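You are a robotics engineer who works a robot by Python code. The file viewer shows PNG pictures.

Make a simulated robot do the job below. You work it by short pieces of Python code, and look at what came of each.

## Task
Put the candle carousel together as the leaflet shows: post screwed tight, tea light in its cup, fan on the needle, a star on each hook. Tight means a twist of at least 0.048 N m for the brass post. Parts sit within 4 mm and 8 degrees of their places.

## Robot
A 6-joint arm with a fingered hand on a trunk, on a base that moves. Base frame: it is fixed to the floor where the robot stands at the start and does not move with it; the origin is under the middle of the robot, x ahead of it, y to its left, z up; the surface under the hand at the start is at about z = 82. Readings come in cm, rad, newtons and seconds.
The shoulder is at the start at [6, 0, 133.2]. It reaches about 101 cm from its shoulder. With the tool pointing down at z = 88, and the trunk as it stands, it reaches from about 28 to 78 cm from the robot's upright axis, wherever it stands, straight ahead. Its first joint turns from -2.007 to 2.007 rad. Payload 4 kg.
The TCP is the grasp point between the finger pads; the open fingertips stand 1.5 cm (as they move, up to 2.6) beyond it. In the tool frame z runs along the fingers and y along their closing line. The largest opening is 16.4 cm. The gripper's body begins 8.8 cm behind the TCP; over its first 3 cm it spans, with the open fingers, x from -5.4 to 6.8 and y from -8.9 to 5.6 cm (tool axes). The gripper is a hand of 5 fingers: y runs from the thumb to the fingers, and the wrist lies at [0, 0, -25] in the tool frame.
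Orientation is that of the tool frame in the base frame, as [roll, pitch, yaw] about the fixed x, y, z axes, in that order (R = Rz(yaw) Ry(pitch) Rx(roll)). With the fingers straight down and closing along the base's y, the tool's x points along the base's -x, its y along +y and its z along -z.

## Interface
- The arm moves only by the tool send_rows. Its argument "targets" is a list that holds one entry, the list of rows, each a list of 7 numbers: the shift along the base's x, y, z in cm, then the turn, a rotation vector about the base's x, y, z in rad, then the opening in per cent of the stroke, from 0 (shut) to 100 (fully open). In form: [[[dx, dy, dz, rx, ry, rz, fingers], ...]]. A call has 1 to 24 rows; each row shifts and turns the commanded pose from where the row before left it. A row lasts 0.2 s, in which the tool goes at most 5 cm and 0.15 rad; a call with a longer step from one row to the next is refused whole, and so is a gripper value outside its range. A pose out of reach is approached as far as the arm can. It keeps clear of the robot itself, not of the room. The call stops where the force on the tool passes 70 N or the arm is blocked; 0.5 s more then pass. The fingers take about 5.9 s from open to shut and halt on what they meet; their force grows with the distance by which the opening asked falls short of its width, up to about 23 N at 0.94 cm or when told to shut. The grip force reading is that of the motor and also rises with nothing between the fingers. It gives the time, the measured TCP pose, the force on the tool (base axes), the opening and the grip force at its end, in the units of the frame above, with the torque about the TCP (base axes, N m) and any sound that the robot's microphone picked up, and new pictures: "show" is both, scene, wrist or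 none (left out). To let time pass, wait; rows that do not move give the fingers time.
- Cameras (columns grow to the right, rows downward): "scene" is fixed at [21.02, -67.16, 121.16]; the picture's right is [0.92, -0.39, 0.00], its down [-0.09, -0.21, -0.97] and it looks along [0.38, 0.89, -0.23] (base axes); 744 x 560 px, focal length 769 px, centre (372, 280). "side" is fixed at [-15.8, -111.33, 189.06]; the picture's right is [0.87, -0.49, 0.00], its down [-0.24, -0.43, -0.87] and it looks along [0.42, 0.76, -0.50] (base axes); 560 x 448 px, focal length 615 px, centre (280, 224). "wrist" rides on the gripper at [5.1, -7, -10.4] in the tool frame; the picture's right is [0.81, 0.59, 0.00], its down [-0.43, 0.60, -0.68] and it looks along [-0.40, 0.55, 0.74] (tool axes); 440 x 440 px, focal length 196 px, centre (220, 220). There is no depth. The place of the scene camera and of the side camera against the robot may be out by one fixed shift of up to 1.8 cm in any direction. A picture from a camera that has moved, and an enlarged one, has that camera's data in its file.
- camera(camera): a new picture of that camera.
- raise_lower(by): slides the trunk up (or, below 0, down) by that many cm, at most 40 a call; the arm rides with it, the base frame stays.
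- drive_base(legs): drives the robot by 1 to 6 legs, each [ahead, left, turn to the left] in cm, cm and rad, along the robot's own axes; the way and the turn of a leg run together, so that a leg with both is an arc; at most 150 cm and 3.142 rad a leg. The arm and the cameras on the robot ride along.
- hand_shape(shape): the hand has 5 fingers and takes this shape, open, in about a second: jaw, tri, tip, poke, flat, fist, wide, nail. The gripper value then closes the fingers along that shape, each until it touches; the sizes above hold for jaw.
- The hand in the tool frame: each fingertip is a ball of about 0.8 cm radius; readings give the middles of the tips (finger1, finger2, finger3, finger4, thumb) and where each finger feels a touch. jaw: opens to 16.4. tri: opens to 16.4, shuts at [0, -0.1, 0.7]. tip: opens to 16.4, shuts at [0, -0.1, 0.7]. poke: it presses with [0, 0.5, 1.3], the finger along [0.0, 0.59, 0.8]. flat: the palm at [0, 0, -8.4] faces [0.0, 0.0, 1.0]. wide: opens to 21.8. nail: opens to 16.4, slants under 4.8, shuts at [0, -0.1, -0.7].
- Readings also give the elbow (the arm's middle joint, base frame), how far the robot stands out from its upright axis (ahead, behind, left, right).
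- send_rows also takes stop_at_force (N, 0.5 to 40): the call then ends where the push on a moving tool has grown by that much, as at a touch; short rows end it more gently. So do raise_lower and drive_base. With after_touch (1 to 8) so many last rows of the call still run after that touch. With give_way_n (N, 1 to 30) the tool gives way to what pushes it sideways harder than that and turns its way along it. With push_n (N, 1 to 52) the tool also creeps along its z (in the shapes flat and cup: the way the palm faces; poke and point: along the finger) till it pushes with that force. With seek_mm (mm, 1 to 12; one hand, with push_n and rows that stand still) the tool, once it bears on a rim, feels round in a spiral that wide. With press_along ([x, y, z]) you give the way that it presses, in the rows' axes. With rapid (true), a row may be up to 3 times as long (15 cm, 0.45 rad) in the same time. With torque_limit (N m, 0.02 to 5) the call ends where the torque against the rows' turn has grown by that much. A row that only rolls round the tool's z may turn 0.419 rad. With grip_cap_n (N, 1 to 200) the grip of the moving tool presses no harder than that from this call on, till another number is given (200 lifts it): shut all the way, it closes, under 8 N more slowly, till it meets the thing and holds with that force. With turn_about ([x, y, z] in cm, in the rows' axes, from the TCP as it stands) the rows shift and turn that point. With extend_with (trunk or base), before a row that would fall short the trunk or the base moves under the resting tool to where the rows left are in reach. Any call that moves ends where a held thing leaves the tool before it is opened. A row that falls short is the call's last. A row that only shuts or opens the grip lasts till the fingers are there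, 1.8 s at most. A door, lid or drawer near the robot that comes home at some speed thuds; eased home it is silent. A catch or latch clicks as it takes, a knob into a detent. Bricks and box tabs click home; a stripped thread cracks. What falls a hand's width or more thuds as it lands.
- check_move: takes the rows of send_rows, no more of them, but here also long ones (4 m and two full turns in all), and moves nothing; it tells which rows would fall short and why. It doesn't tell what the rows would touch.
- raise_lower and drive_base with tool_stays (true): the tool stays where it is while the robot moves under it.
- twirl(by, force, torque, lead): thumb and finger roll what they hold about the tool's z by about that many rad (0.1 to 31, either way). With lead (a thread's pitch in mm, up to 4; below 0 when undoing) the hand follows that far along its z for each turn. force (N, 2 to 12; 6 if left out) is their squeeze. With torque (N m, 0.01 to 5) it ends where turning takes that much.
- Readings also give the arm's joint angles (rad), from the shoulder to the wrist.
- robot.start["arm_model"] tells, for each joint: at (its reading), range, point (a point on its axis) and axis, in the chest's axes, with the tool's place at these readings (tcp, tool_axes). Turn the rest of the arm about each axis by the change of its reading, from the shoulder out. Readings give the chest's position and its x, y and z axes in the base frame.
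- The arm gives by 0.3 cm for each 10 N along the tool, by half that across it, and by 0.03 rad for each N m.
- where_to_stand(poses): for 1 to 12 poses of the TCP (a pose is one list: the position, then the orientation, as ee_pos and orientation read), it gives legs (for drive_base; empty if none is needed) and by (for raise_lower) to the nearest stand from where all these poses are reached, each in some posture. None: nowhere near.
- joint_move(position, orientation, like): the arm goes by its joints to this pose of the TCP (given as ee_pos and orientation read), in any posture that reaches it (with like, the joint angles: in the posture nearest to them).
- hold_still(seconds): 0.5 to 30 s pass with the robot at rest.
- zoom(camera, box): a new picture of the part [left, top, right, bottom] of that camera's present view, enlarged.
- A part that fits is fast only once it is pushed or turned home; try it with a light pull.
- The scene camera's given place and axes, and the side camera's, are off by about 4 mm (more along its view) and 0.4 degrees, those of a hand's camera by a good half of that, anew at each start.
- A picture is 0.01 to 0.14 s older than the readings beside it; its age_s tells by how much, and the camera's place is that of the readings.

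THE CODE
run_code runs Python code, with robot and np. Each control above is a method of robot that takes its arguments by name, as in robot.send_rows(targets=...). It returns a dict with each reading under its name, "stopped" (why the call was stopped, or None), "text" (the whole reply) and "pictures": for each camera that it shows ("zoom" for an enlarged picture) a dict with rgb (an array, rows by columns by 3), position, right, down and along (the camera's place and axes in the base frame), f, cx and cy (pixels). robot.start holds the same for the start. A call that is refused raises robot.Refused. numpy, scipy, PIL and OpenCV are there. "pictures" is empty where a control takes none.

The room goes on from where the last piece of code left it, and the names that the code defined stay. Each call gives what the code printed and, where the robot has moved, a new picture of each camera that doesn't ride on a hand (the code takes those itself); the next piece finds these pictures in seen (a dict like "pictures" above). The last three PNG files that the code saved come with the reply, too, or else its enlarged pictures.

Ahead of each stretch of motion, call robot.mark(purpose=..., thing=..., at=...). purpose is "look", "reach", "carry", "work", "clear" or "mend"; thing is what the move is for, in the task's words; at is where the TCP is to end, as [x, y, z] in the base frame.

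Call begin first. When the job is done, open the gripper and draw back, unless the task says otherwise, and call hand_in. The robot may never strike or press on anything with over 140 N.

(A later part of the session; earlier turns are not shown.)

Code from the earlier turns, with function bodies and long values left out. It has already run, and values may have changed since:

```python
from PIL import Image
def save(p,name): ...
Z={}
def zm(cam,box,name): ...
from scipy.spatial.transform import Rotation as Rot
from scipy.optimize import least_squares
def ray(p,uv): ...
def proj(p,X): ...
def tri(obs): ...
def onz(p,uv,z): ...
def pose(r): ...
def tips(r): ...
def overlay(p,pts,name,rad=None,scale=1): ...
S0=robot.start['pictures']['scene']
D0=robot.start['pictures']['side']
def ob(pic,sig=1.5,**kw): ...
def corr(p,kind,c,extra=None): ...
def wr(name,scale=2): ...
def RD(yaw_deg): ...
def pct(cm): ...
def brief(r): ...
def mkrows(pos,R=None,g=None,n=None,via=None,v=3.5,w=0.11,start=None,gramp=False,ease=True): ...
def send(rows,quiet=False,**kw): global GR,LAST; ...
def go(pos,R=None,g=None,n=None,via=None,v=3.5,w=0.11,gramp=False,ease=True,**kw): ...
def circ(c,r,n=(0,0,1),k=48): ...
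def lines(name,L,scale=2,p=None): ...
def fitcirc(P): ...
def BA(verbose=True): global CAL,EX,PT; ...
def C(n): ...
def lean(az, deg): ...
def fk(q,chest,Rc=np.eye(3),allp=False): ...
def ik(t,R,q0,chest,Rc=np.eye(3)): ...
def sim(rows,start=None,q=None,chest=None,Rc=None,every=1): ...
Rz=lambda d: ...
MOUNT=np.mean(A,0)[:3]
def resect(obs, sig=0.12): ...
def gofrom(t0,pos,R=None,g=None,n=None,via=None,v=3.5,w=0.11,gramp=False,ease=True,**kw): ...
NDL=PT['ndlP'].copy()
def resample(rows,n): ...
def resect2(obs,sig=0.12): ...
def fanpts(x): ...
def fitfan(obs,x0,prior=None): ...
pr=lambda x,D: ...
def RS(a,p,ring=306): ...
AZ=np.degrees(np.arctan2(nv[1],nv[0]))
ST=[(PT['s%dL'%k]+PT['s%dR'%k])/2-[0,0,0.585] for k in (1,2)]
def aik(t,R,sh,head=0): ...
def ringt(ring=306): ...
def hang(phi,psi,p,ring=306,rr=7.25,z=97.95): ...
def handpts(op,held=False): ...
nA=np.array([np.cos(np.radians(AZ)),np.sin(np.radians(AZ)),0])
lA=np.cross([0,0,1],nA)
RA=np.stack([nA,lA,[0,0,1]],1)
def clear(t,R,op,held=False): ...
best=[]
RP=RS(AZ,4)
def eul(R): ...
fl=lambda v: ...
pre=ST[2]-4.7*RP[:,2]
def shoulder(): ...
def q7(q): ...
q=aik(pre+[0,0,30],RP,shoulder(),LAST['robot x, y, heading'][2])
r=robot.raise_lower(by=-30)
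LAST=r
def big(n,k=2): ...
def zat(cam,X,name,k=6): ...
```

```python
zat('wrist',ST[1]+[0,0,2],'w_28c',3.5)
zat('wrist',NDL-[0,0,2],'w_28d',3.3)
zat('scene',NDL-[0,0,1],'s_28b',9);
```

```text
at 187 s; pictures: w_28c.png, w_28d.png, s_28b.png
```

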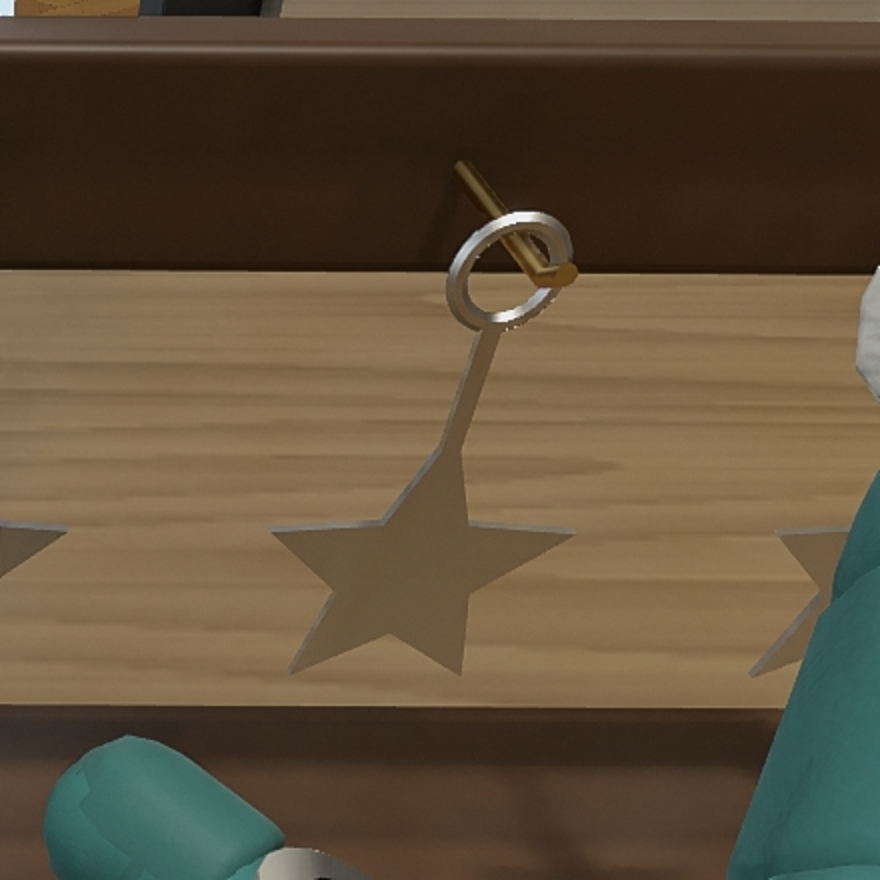

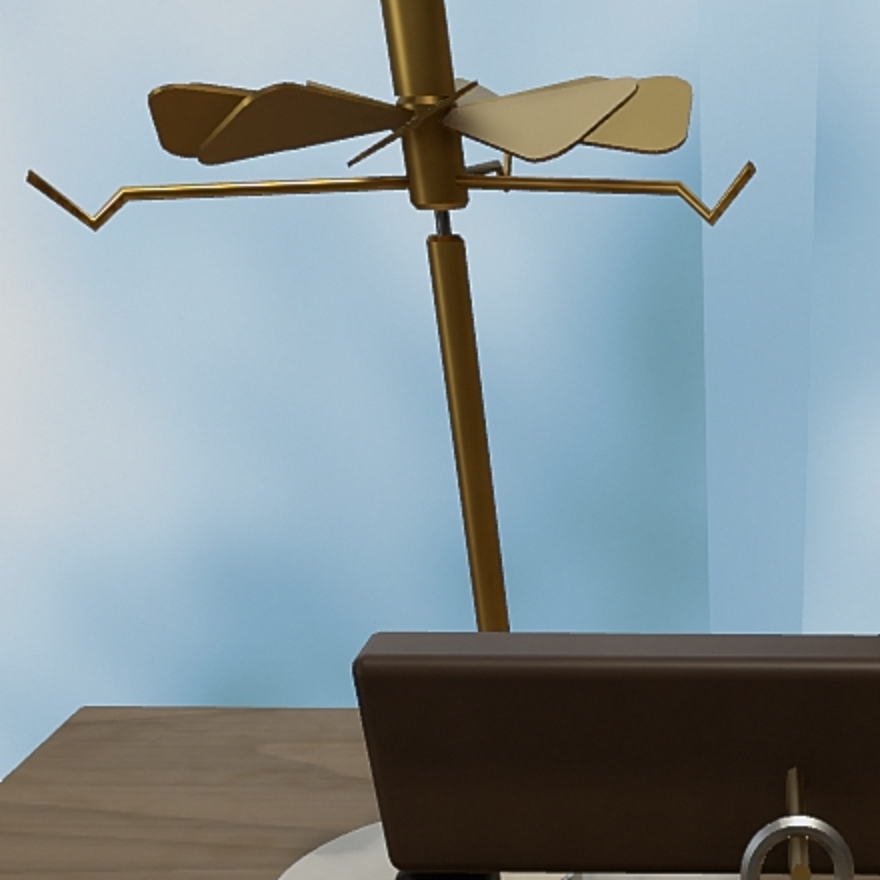

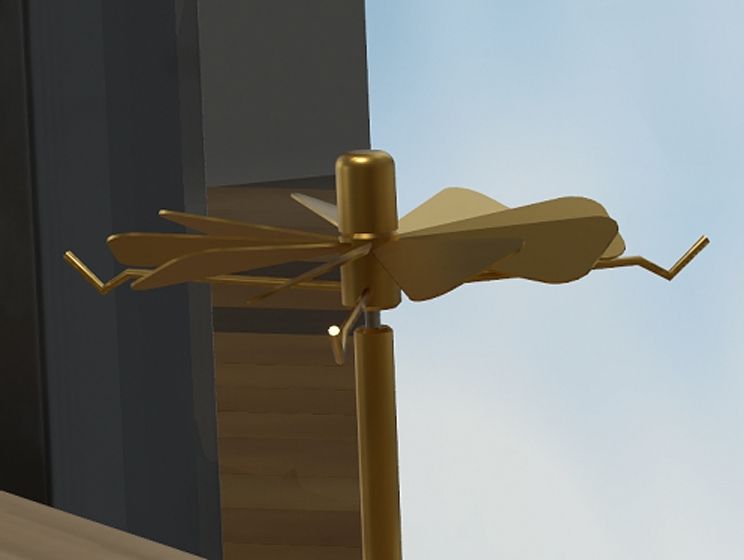

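```python
def ob2(pic,sig=1,**kw): ob(pic,sig,**{k:(v[0]/2,v[1]/2) for k,v in kw.items()})
ob2('w_28b',1,peg3=(479.5,260),root3=(474,166),s3R=(601,484),s3BR=(541,606),s3BL=(394,604),ring3=(477,257),s3nB=(468,568),s3nR=(527,533),s3nUR=(509,477))
ob2('w_28c',1,peg2=(566,274),root2=(461,166),s2L=(272,532),s2R=(575,534),s2BL=(291,674),s2BR=(461,676),ring2=(510,271),s1L=(777,533),s1BL=(753,677),s2nB=(390,633))
ob2('w_28d',1,h0=(30,174),v0=(96,223),k0=(123,193),h1=(752,165),v1=(711,218),k1=(680,188),shP=(445,237))
ob('s_28',1.2,peg3=(407,130),root3=(562,119),peg2=(523,183),root2=(681,170),peg1=(648,239),s3L=(443,275),s3R=(511,306),s3BL=(463,381),s3BR=(504,404),ring3=(467,144),ring2=(584,197),ring1=(710,255),s3nB=(479,361),s3nR=(492,340),s3nUR=(480,290),s2L=(556,332),s2R=(630,368),s2BL=(578,443),s2BR=(622,466),s2nB=(595,423))
ob('s_28b',1,h0=(66,254),v0=(103,290),k0=(129,272),h1=(334,330.5),v1=(340,360),shP=(374,327))
BA()
for n in 's3L s3R s3BL s3BR ring3 s3nB s3nR s3nUR peg3 root3 s2L s2R s2BL s2BR ring2 s2nB peg2 s1L s1R peg1 h0 v0 k0 h1 v1 ndlP shP'.split(): print(n,PT[n],RA.T@PT[n])
def tcp_of(n):
    e=[v for k,v in EX.items() if np.linalg.norm(np.array(k)-Z[n]['position'])<0.12][0];return Z[n]['position']+e[:3]-pose(LAST)[1]@MOUNT,e
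print(tcp_of('w_28b'),LAST['ee_pos'])
```

```text
cost 32.36793577053996 cal [-0.553  1.039 -0.517 -0.106  0.043  0.478  0.002 -0.001  0.005  0.056 -0.006 -0.25  -0.002  0.    -0.002 -0.115 -0.002  0.324 -0.002 -0.003 -0.002]
Traceback (most recent call last):
  File "code59", line 9, in <module>
    for n in 's3L s3R s3BL s3BR ring3 s3nB s3nR s3nUR peg3 root3 s2L s2R s2BL s2BR ring2 s2nB peg2 s1L s1R peg1 h0 v0 k0 h1 v1 ndlP shP'.split(): print(n,PT[n],RA.T@PT[n])
                                                                                                                                                          ~~^^^
KeyError: 's3L'
at 187 s; pictures: none, as the robot has not moved
```

```python
for n in 's3R s3BL s3BR ring3 s3nB s3nR s3nUR peg3 root3 s2L s2R s2BL s2BR ring2 s2nB peg2 s1L s1R peg1 h0 v0 k0 h1 v1 ndlP shP'.split(): print(n,PT[n],RA.T@PT[n])
def tcp_of(n):
    e=[v for k,v in EX.items() if np.linalg.norm(np.array(k)-Z[n]['position'])<0.12][0];return Z[n]['position']+e[:3]-pose(LAST)[1]@MOUNT,e
tt,e=tcp_of('w_28b');print(tt,e,LAST['ee_pos'])
R=pose(LAST)[1]
def ideal_tips(t,R,op): return np.array([t+R@[(op/2+.8)*np.cos(a),(op/2+.8)*np.sin(a),.66] for a in np.radians([54,126,270])])
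overlay(C('s_28'),ideal_tips(tt,R,3.2),'s_28_o.png',0.8)
overlay(C('w_28'),ideal_tips(tt,R,3.2),'w_28_o.png',0.8,3)
```

```text
s3R [35.991 57.679 90.7  ] [48.427 47.719 90.7  ]
s3BL [35.297 60.488 88.574] [48.406 50.612 88.574]
s3BR [35.812 58.338 88.556] [48.406 48.401 88.556]
ring3 [35.585 59.414 93.727] [48.436 49.501 93.727]
s3nB [35.521 59.413 89.242] [48.374 49.514 89.242]
s3nR [35.71  58.609 89.853] [48.37  48.688 89.853]
s3nUR [35.572 58.887 90.828] [48.301 48.991 90.828]
peg3 [34.412 59.137 94.19 ] [47.231 49.504 94.19 ]
root3 [37.553 59.901 94.004] [50.463 49.516 94.004]
s2L [36.533 55.335 90.687] [48.408 45.313 90.687]
s2R [37.414 51.864 90.67 ] [48.458 41.732 90.67 ]
s2BL [36.71  54.665 88.57 ] [48.425 44.62  88.57 ]
s2BR [37.238 52.531 88.564] [48.442 42.422 88.564]
ring2 [37.004 53.609 93.719] [48.465 43.524 93.719]
s2nB [36.935 53.598 89.227] [48.395 43.53  89.227]
peg2 [35.839 53.332 94.185] [47.268 43.526 94.185]
s1L [37.97  49.555 90.679] [48.461 39.357 90.679]
s1R [38.845 46.085 90.653] [48.504 35.778 90.653]
peg1 [37.262 47.526 94.188] [47.3   37.548 94.188]
h0 [51.04  77.484 98.313] [67.672 63.478 98.313]
v0 [51.628 76.781 97.623] [68.08  62.657 97.623]
k0 [52.098 76.348 98.028] [68.436 62.126 98.028]
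h1 [53.383 64.38  98.511] [66.901 50.187 98.511]
v1 [53.694 65.236 97.783] [67.403 50.948 97.783]
ndlP [56.062 71.627 99.282] [71.193 56.612 99.282]
shP [56.043 71.638 97.281] [71.177 56.628 97.281]
[31.158 58.419 90.524] [-0.001  0.035 -0.045  0.     0.002  0.001] [30.91, 58.62, 90.36]
at 187 s; pictures: s_28_o.png, w_28_o.png
```

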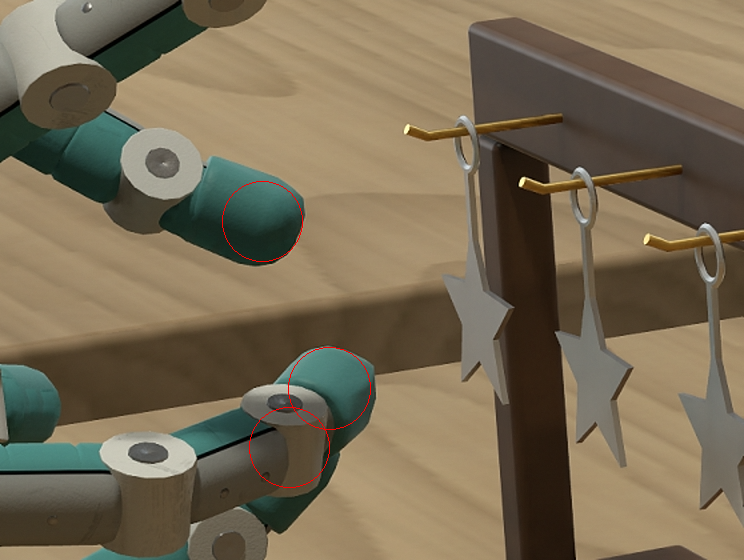

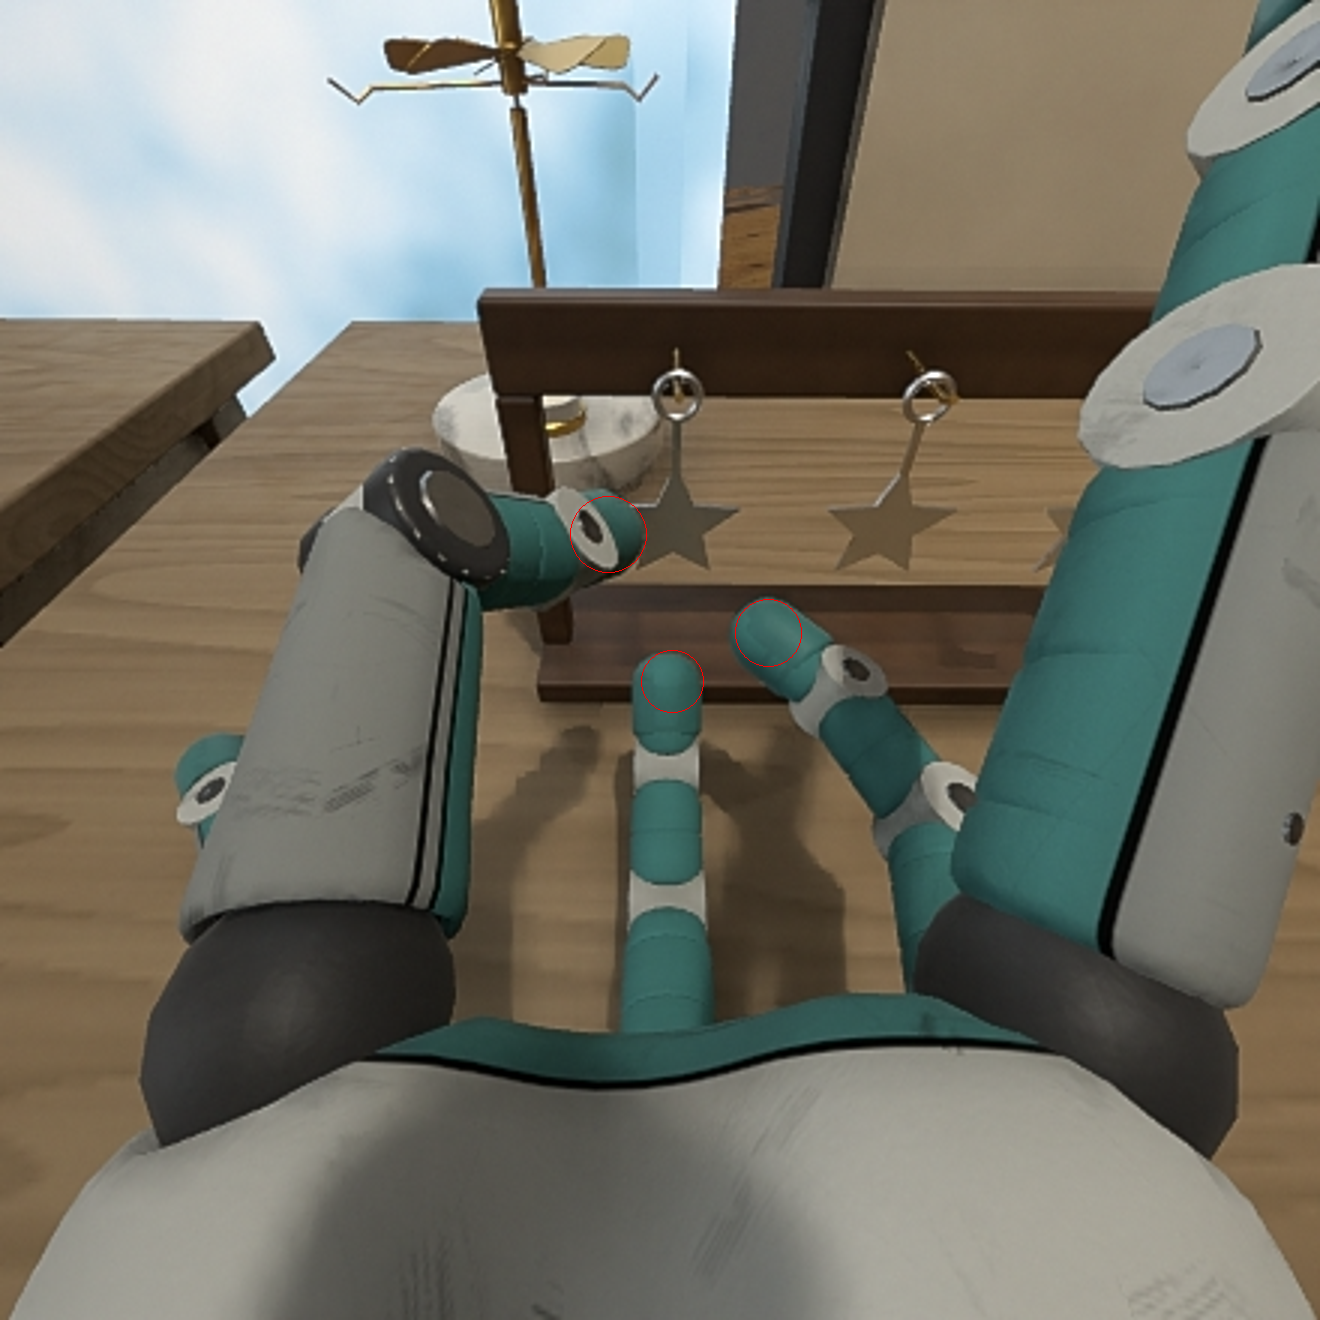

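```python
ST=[RA@np.array(v) for v in [(48.5,37.56,90.08),(48.47,43.52,90.09),(48.44,49.51,90.10)]]
NDL=PT['ndlP'].copy()
def grasp_t(k): return ST[k]-0.62*RP[:,2]-0.08*lA+[0,0,0.06]
r=gofrom(tt,grasp_t(2),RP,pct(3.2),n=7)
zat('wrist',ST[2]+[0,0,1.5],'w_29',2.6)
zat('scene',ST[2]+[-0.5,0,1],'s_29',10)
zat('side',ST[2]+[-0.5,0,1],'d_29',14);
```

```text
time_s: 189.0
ee_pos: [34.76, 59.34, 90.01]
orientation: [-1.651, -0.626, -1.287]
contact_force: [0.1, 1.0, 0.3]
wrist_torque: [-0.01, 0.0, -0.03]
opening: 3.23
grip_force: 0.2
fingertips: [[11.35, -3.66, -1.06], [1.41, 1.94, 0.62], [-1.35, 1.9, 0.68], [-11.24, -3.74, -1.02], [-0.05, -2.47, 0.6]]
joint angles: [0.325, 0.621, 0.0, 2.243, 2.55, 1.274, -0.473]
joints allow a turn about the tool's z of: [3.491, -2.443]
robot x, y, heading: [-31.8, 65.82, 0.001]
chest position: [-31.93, 65.78, 103.16]
at 189 s; pictures: scene, side, w_29.png, s_29.png, d_29.png
```

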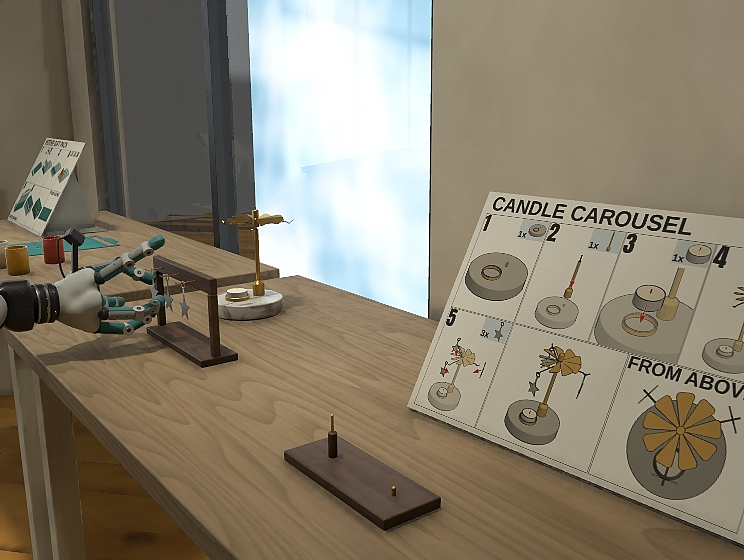

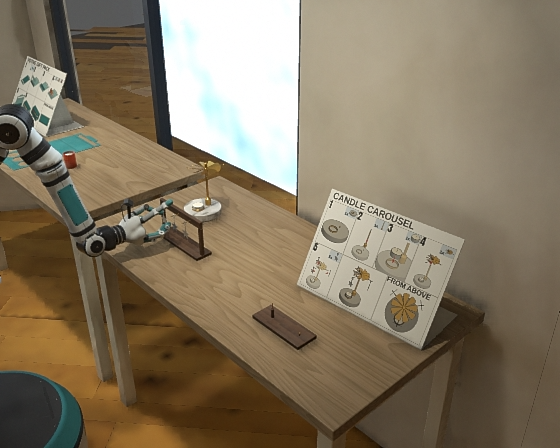

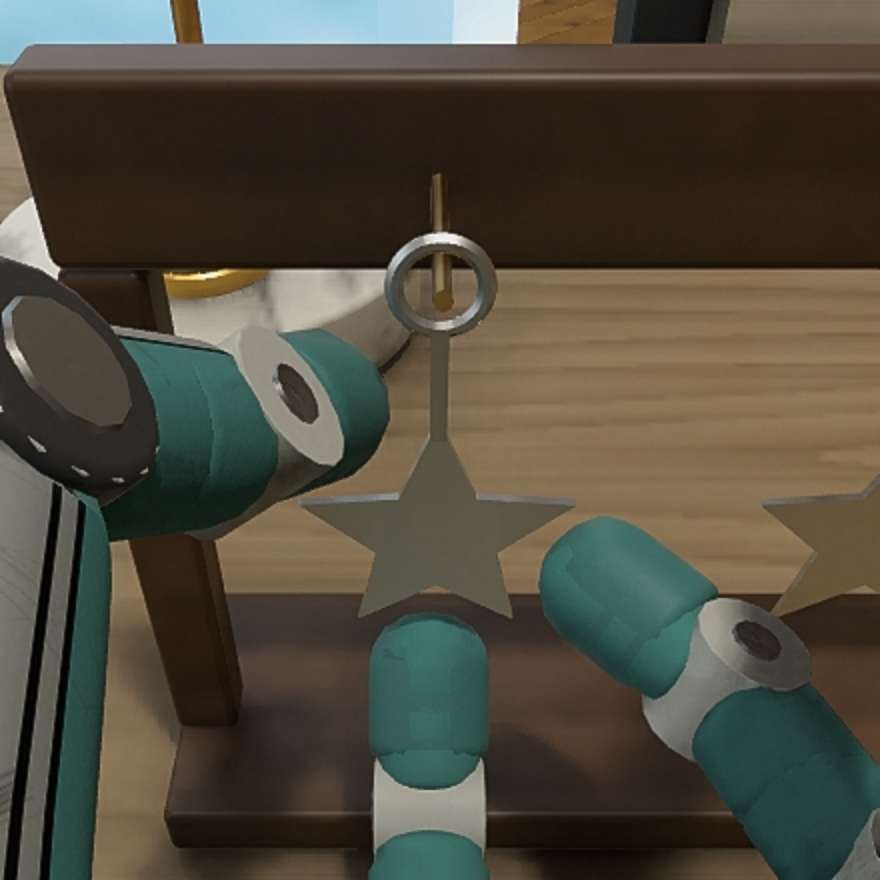

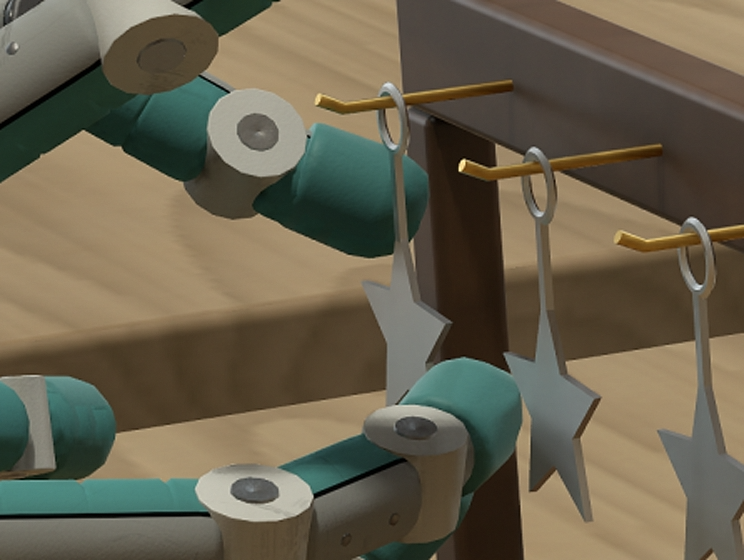

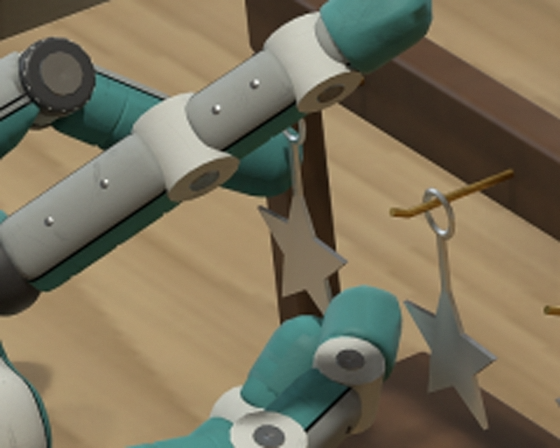

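```python
h=lambda u,v:(u/2,v/2)
tt=resect2([('w_29',PT['peg3'],h(443,300)),('w_29',PT['root3'],h(437.5,177)),('w_29',PT['ring3'],h(441,284)),('w_29',PT['s3R'],h(576,505)),('w_29',PT['s3BR'],h(512,619)),('w_29',PT['s3BL'],h(358,618)),('w_29',PT['s2L'],h(762,506)),('w_29',PT['s2BL'],h(772,619))],0.15)
print(tt,RA.T@(grasp_t(2)-tt))
R=pose(LAST)[1]
overlay(C('s_29'),ideal_tips(grasp_t(2),R,3.2),'s_29_o.png',0.8)
overlay(C('w_29'),ideal_tips(grasp_t(2)+0.08*lA,R,3.2),'w_29_o.png',0.8,2)
```

```text
resid [-0.014  0.017  0.002  0.024 -0.009  0.005 -0.012 -0.026 -0.006  0.002  0.005 -0.002 -0.001 -0.013  0.036 -0.013] shift [ 0.097 -0.008  0.003 -0.001 -0.     0.   ]
[35.032 59.232 90.16 ] [-0.034 -0.022  0.043]
at 189 s; pictures: s_29_o.png, w_29_o.png
```

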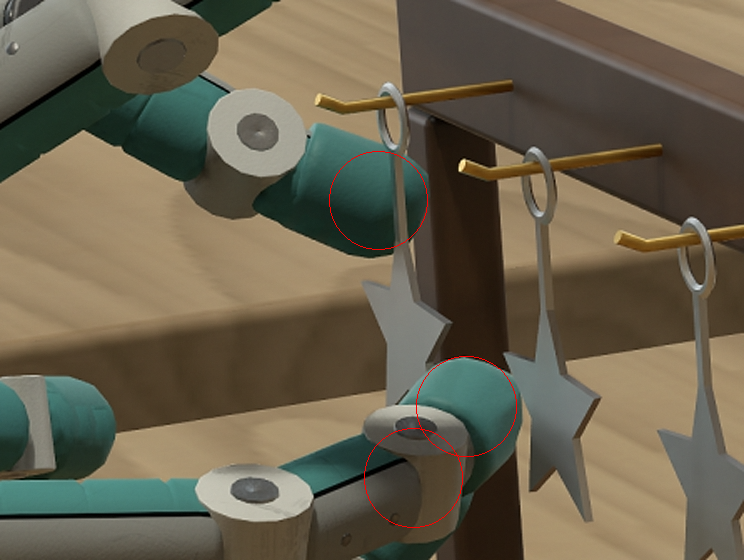

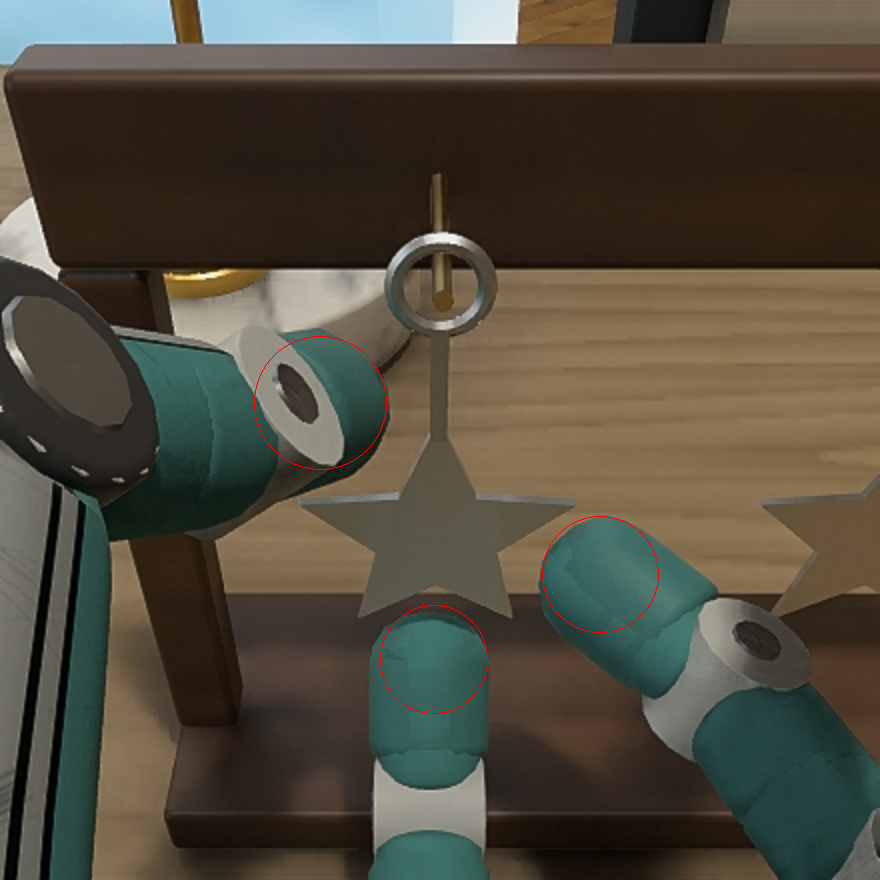

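```python
d=-0.04*lA+[0,0,0.08]
r=send([[*fl(d),0,0,0,pct(2.8)],[0,0,0,0,0,0,0]],grip_cap_n=4)
zat('wrist',ST[2]+[0,0,1.5],'w_30',2.6)
zat('scene',ST[2]+[-0.5,0,1],'s_30',10);
```

```text
time_s: 191.0
ee_pos: [34.83, 59.27, 90.19]
orientation: [-1.649, -0.626, -1.287]
contact_force: [-0.1, 0.1, 2.1]
wrist_torque: [0.04, -0.02, 0.0]
opening: 1.44
grip_force: 3.1
fingertips: [[10.51, -3.43, -0.47], [0.87, 1.08, 0.39], [-0.63, 1.01, 0.6], [-10.68, -3.5, -0.51], [0.05, -1.44, 0.62]]
touch: [-, -, [-0.75, 0.84, 1.26], -, [-0.09, -0.96, 0.82]]
joint angles: [0.326, 0.618, 0.0, 2.244, 2.55, 1.274, -0.471]
joints allow a turn about the tool's z of: [3.491, -2.443]
robot x, y, heading: [-31.8, 65.82, 0.001]
chest position: [-31.94, 65.78, 103.17]
at 191 s; pictures: scene, side, w_30.png, s_30.png
```

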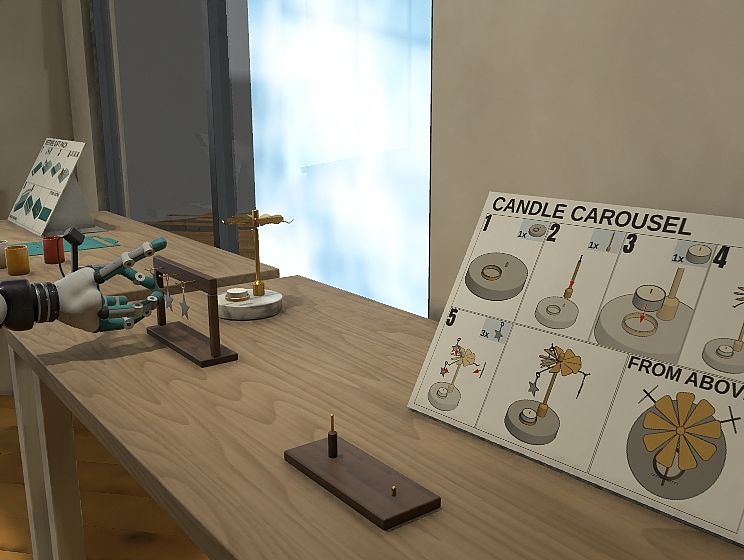

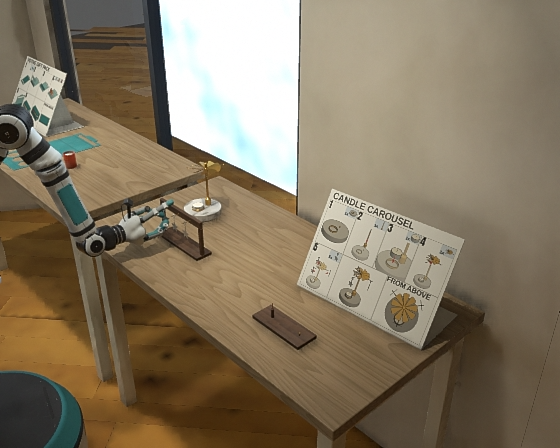

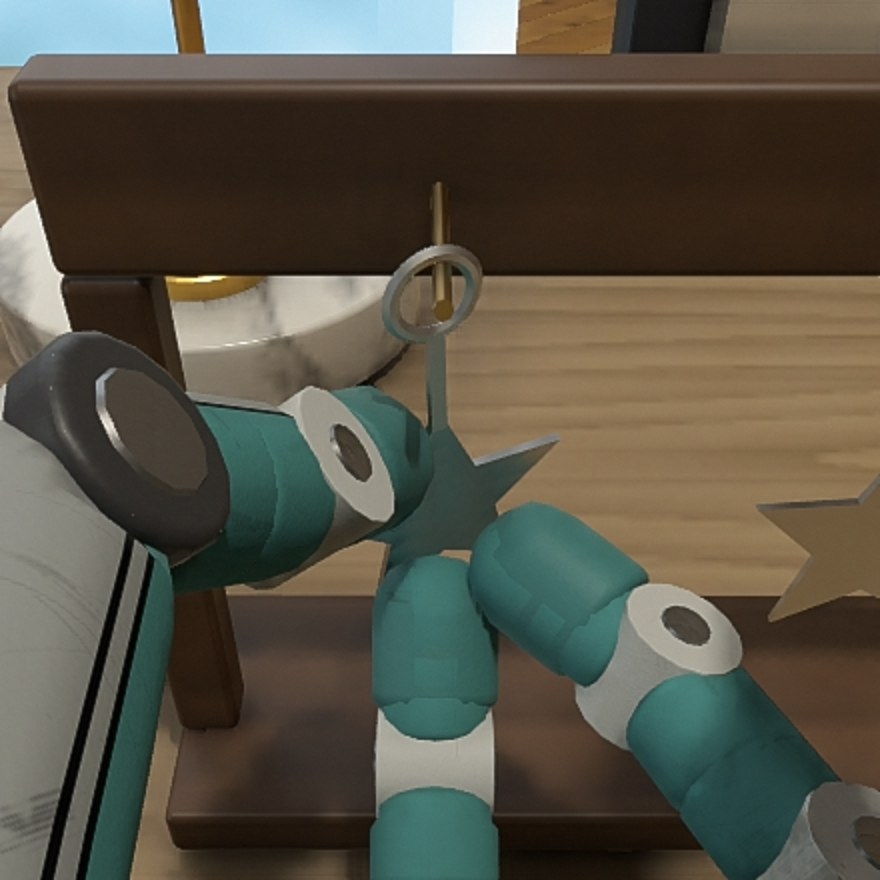

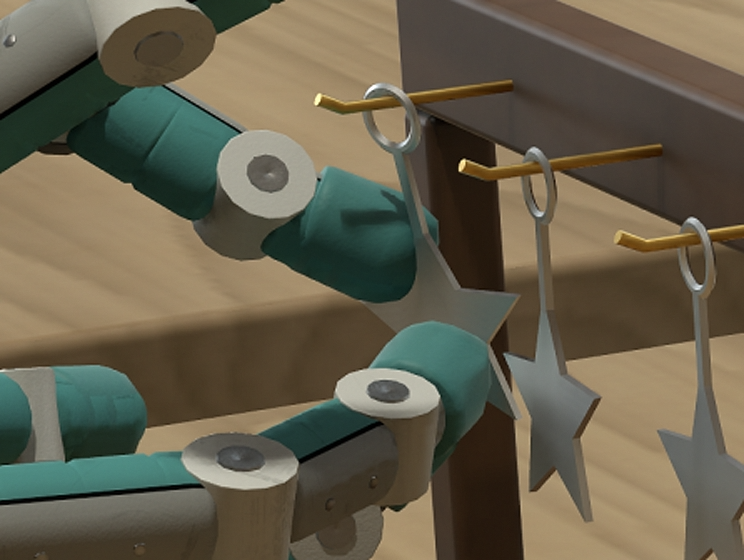

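```python
robot.mark(purpose='mend',thing='first star',at=fl(grasp_t(2)+0.25*nA))
zat('wrist',ST[2]+[0,0,0],'w_30b',6)
r=send([[0,0,0,0,0,0,pct(3.2)],[*fl(0.125*nA),0,0,0,pct(3.2)],[*fl(0.125*nA),0,0,0,pct(3.2)]])
zat('wrist',ST[2]+[0,0,1.5],'w_31',2.6)
zat('scene',ST[2]+[-0.5,0,1],'s_31',10);
```

```text
time_s: 192.6
ee_pos: [35.09, 59.41, 90.2]
orientation: [-1.651, -0.626, -1.287]
contact_force: [0.3, -0.3, -0.6]
wrist_torque: [-0.01, 0.0, 0.03]
opening: 3.18
grip_force: 0.0
fingertips: [[11.17, -3.55, -1.06], [1.43, 1.83, 0.57], [-1.4, 1.96, 0.61], [-11.09, -3.57, -0.91], [-0.01, -2.35, 0.74]]
joint angles: [0.323, 0.621, 0.0, 2.238, 2.552, 1.269, -0.469]
joints allow a turn about the tool's z of: [3.491, -2.443]
robot x, y, heading: [-31.8, 65.82, 0.001]
chest position: [-31.93, 65.78, 103.16]
at 193 s; pictures: scene, side, w_30b.png, w_31.png, s_31.png
```

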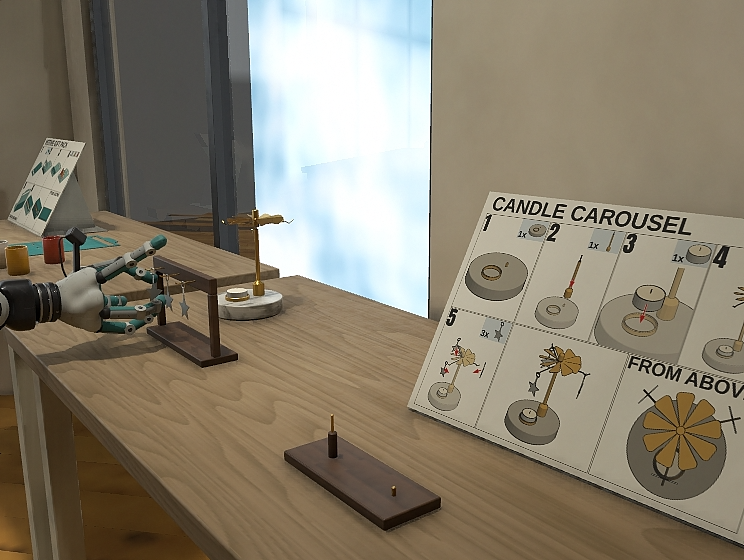

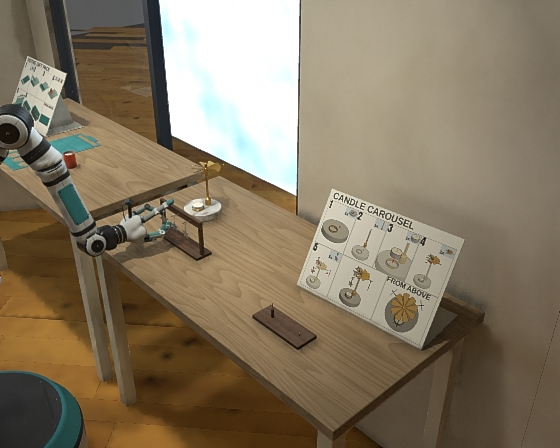

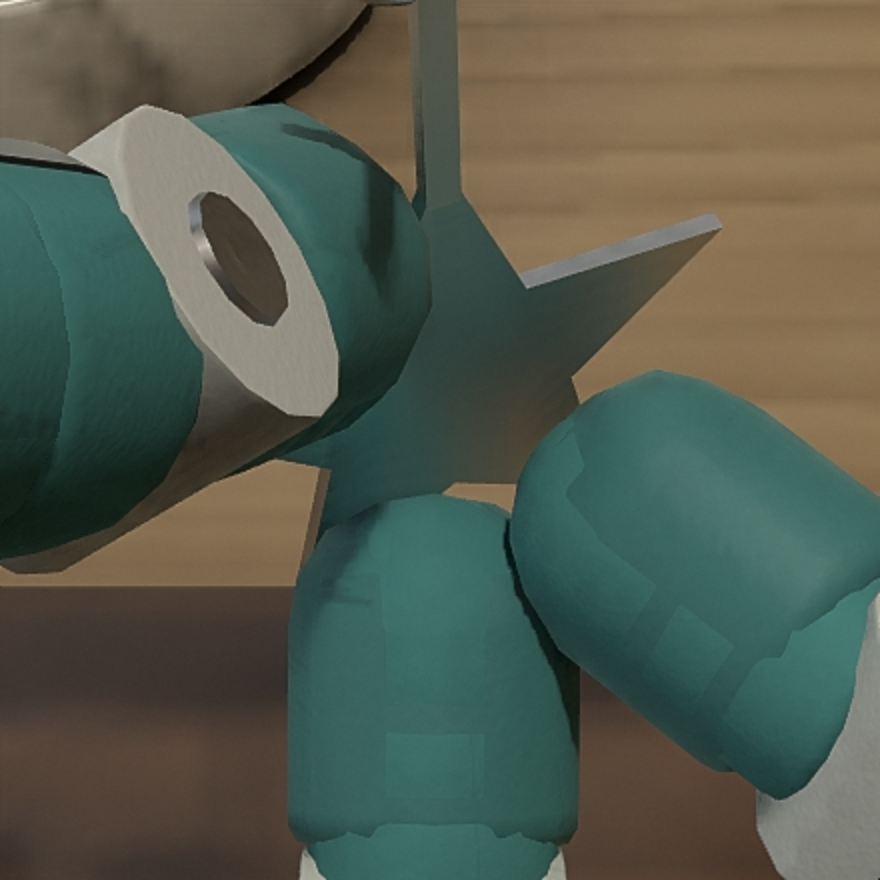

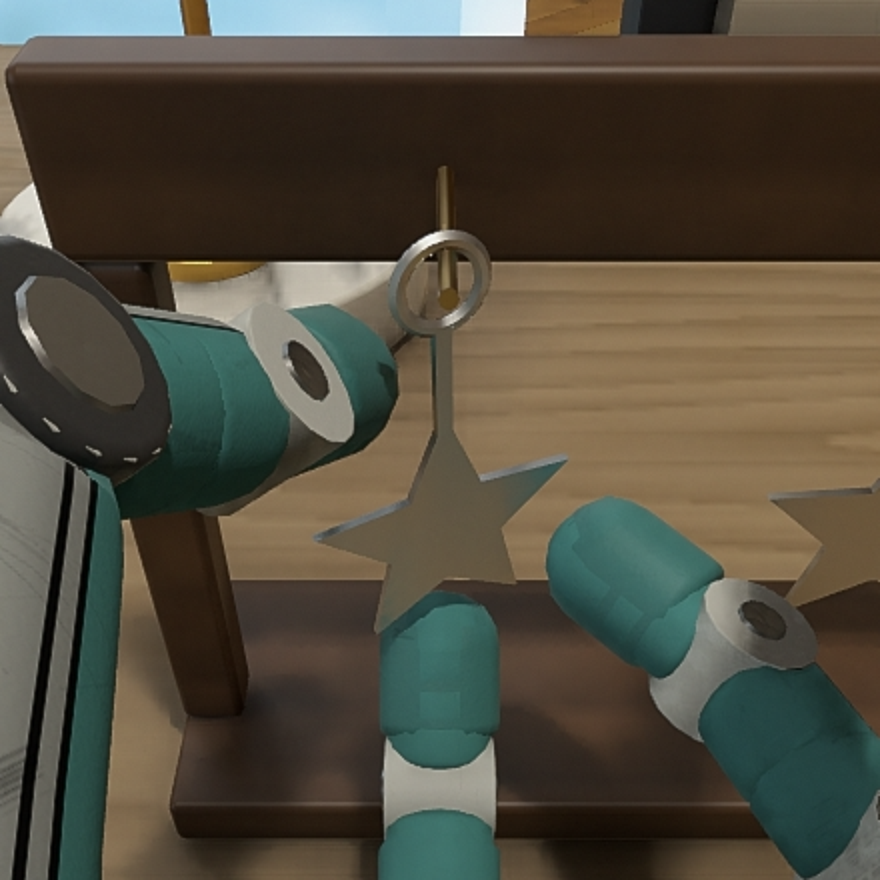

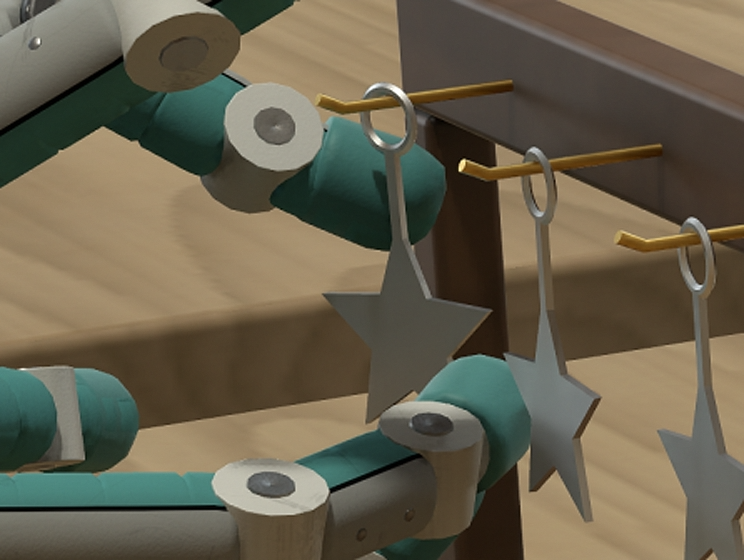

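```python
def starmodel():
    D={}
    for nm,a in [('L',72),('BL',144),('BR',216),('R',288)]: D[nm]=[-0.075,1.89*np.sin(np.radians(a)),1.89*np.cos(np.radians(a))]
    for nm,a in [('nUL',36),('nL',108),('nB',180),('nR',252),('nUR',324)]: D[nm]=[-0.075,.86*np.sin(np.radians(a)),.86*np.cos(np.radians(a))]
    D['ring']=[0,0,3.62];D['c']=[0,0,0];return {k:np.array(v,float) for k,v in D.items()}
SM=starmodel()  # axes: normal, left, up
def starR(x): return Rot.from_euler('ZYX',x[3:6],degrees=True).as_matrix()
def fitstar(obs,x0,prior=None):
    def f(x):
        R=starR(x);r=[]
        for n,k,uv in obs:
            X=x[:3]+R@SM[k];r.append((proj(C(n),X)-np.array(uv)/(2 if n[0]=='w' else 1))/Z[n]['f']*np.linalg.norm(X-Z[n]['position']))
        if prior: r.append(prior(x))
        return np.concatenate(r)
    s=least_squares(f,np.array(x0,float));print('star',s.x,'max resid',np.abs(s.fun).max().round(3));return s.x
def O(n,**kw): return [(n,k,v) for k,v in kw.items()]
tt=resect2([('w_31',PT['peg3'],h(448.5,298)),('w_31',PT['root3'],h(445,170)),('w_31',PT['s2L'],h(769,498)),('w_31',PT['s2nB']+0.818*lA+[0,0,0.594],h(825,542))],0.15);print(tt)
xs=fitstar(O('w_31',ring=(440,282),L=(314,541),R=(568,461),BL=(374,634),BR=(516,583),nUL=(409,501),nUR=(481,484),nL=(391,564),nR=(502,527),nB=(443,579))+O('s_31',ring=(389,118),L=(323,294),R=(490,310),BL=(366,422)),[*ST[2],AZ+25,0,0])
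LAST=robot.hold_still(seconds=1.5)
zat('wrist',ST[2]+[0,0,1.5],'w_32',2.6)
zat('scene',ST[2]+[-0.5,0,1],'s_32',10);
```

```text
resid [ 0.001 -0.009 -0.002  0.009 -0.004 -0.04   0.002  0.042] shift [-0.041  0.044 -0.033  0.     0.     0.   ]
[35.144 59.243 90.303]
star [35.608 59.427 90.076 37.986 -0.244 -1.399] max resid 0.067
at 194 s; pictures: scene, side, w_32.png, s_32.png
```

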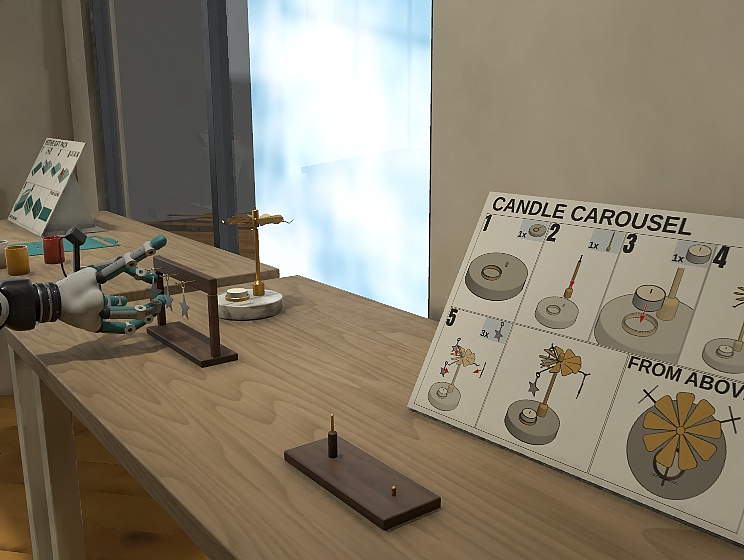

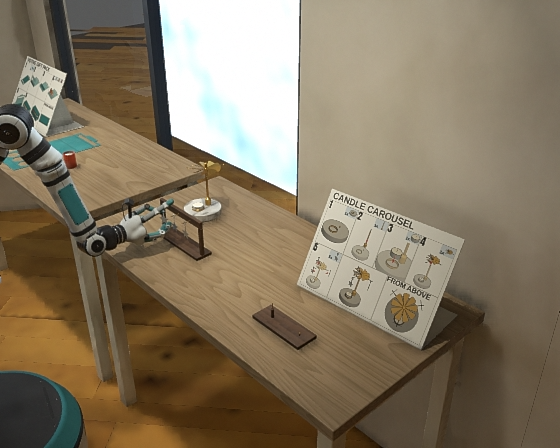

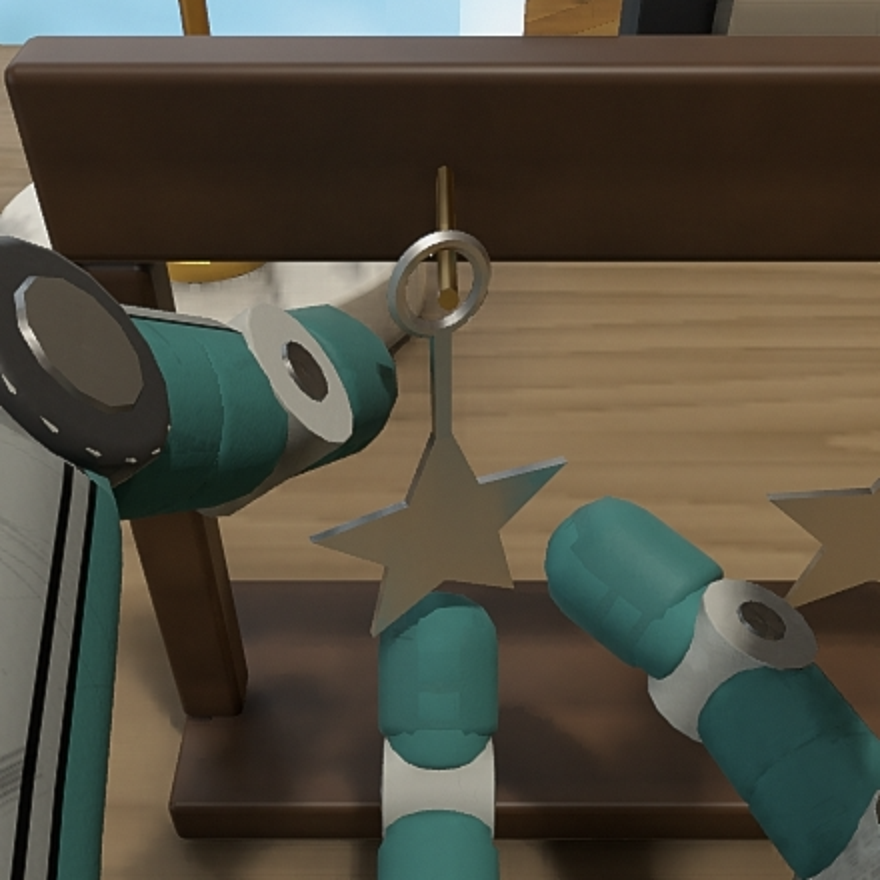

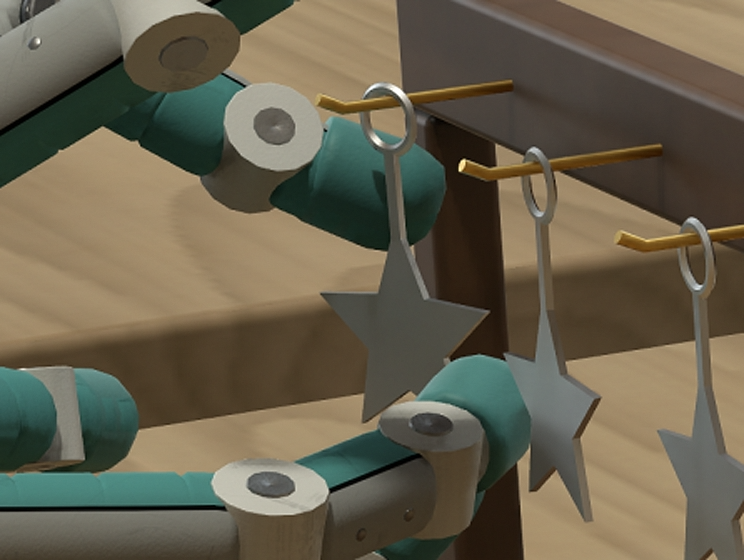

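```python
sh=shoulder()
for a in (13.5,25,32,38):
    for p in (0,4): R=RS(a,p);print(a,p,aik(ST[2]-.4*R[:,2],R,sh),clear(ST[2]-.4*R[:,2],R,3.2))
PEG=[np.array([RA@[n,(RA.T@S)[1],94.0+max(0,47.65-n)*.45] for n in np.linspace(47.25,50.5,9)]) for S in ST]
def starpts(c,R):
    P=[SM[k] for k in SM]+[[0,0,z] for z in (1.5,2.2,2.9)]+[[0,.58*np.cos(a),3.62+.58*np.sin(a)] for a in np.arange(8)*np.pi/4];return np.array(P)@R.T+c
def dpts(t,R,op,held,Q):
    H=handpts(op,held);X=H[:,:3]@R.T+t;return (np.linalg.norm(X[:,None]-Q[None],axis=2)-H[:,3:4]).min()-0.1
def faceR(Rs,gam,sgn):
    z=Rs@[0,np.sin(np.radians(gam)),-np.cos(np.radians(gam))];y=sgn*Rs[:,0];return np.stack([np.cross(y,z),y,z],1)
for k in (2,0):
  out=[]
  for tau in range(-55,56,5):
    for sw in (0,10,20):
      Rs=Rot.from_euler('ZY',[AZ+tau,-sw],degrees=True).as_matrix();piv=ST[k]+[0,0,4.0];c=piv-Rs@[0,0,4.0]
      for gam in range(-90,91,10):
        for sgn in (1,-1):
            R=faceR(Rs,gam,sgn);t=c-.66*R[:,2]
            c1=np.minimum(clear(t,R,2.2),clear(t,R,0,True));dp=dpts(t,R,2.2,False,np.vstack(PEG));ds=dpts(t,R,2.2,False,np.vstack([starpts(ST[j],RA) for j in range(3) if j!=k]))
            m=min(c1[0],c1[3],dp,ds)
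            if m>-0.1: out.append((round(float(m),2),tau,sw,gam,sgn,np.round([c1[0],c1[3],dp,ds],1),aik(t,R,sh)))
  out.sort(key=lambda o:-o[0]);print('star',k,len(out))
  for o in out[:25]: print(o)
```

```text
13.5 0 [ 0.318  0.677  2.214  2.573  1.357 -0.494] [ 1.027 18.014 15.39   2.04 ]
13.5 4 [ 0.318  0.626  2.229  2.558  1.258 -0.471] [ 0.913 17.899 15.275  2.352]
25 0 [ 0.414  0.714  2.114  2.266  1.365 -0.388] [ 1.295 18.271 15.647  2.04 ]
25 4 [ 0.413  0.666  2.129  2.243  1.276 -0.358] [ 1.18  18.152 15.527  2.352]
32 0 [ 0.457  0.745  2.036  2.097  1.383 -0.317] [ 1.461 18.435 15.81   2.04 ]
32 4 [ 0.455  0.699  2.05   2.069  1.301 -0.284] [ 1.348 18.316 15.691  2.352]
38 0 [ 0.484  0.776  1.959  1.963  1.407 -0.253] [ 1.602 18.578 15.953  2.04 ]
38 4 [ 0.483  0.732  1.973  1.932  1.331 -0.22 ] [ 1.493 18.46  15.835  2.352]
star 2 5
(0.25, 55, 0, -40, -1, array([0.2, 1.4, 1.3, 1.4]), array([ 0.004,  0.323,  2.029, -1.085,  0.267,  2.931]))
(0.03, 55, 0, -30, -1, array([0. , 3. , 1.6, 1.2]), array([ 0.031,  0.359,  1.898, -0.425,  0.422,  2.264]))
(0.02, 55, 10, -50, -1, array([0. , 0.6, 1.3, 1.8]), array([ 0.025,  0.309,  2.162, -2.47 ,  0.258, -1.869]))
(-0.0, 50, 0, -40, -1, array([-0. ,  1.4,  1.2,  1.5]), array([-0.024,  0.337,  2.009, -1.106,  0.343,  3.037]))
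(-0.05, 55, 10, -40, -1, array([-0. ,  2.2,  1.4,  1.6]), array([ 0.06 ,  0.307,  2.06 , -0.866,  0.096,  2.786]))
star 0 2
(0.13, -55, 0, 40, -1, array([0.1, 1.4, 1.3, 1.4]), array([0.513, 0.684, 1.453, 0.83 , 1.019, 2.894]))
(-0.06, -55, 0, 30, -1, array([-0.1,  2.9,  1.6,  1.1]), array([0.456, 0.675, 1.398, 0.606, 1.009, 3.096]))
at 194 s; pictures: none, as the robot has not moved
```

```python
xs=fitstar(O('w_32',ring=(439,283),L=(310,541),R=(566,462),BL=(371,638),BR=(513,588),nUL=(406,503),nUR=(478,486),nL=(388,567),nR=(499,530),nB=(440,582))+O('s_32',ring=(389,118),L=(321,293),R=(488,311),BL=(362,422)),xs)
Rg=RS(37,3)
tg=xs[:3]-0.42*Rg[:,2]-0.1*starR(xs)[:,1]+[0,0,0.08]
t0=(tt+grasp_t(2)+0.25*nA)/2
r=gofrom(t0,tg,Rg,pct(2.5),n=8,gramp=True)
zat('wrist',ST[2]+[0,0,1.5],'w_33',2.6)
zat('scene',ST[2]+[-0.5,0,1],'s_33',10);
R=pose(LAST)[1]
overlay(C('s_33'),ideal_tips(tg,R,2.5),'s_33.png',0.8)
```

```text
star [35.564 59.453 90.066 37.932  0.412 -0.881] max resid 0.075
time_s: 196.0
ee_pos: [35.17, 59.17, 90.03]
orientation: [-1.642, -0.623, -0.884]
contact_force: [-0.6, 0.6, -0.5]
wrist_torque: [0.0, 0.0, 0.0]
opening: 2.44
grip_force: 0.1
fingertips: [[10.8, -3.47, -0.68], [1.27, 1.73, 0.67], [-1.25, 1.66, 0.68], [-11.32, -3.68, -1.14], [0.01, -2.13, 0.68]]
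joint angles: [0.483, 0.726, 0.0, 1.997, 1.958, 1.344, -0.237]
joints allow a turn about the tool's z of: [3.142, -2.618]
robot x, y, heading: [-31.8, 65.82, 0.001]
chest position: [-31.91, 65.74, 103.16]
at 196 s; pictures: scene, side, w_33.png, s_33.png
```

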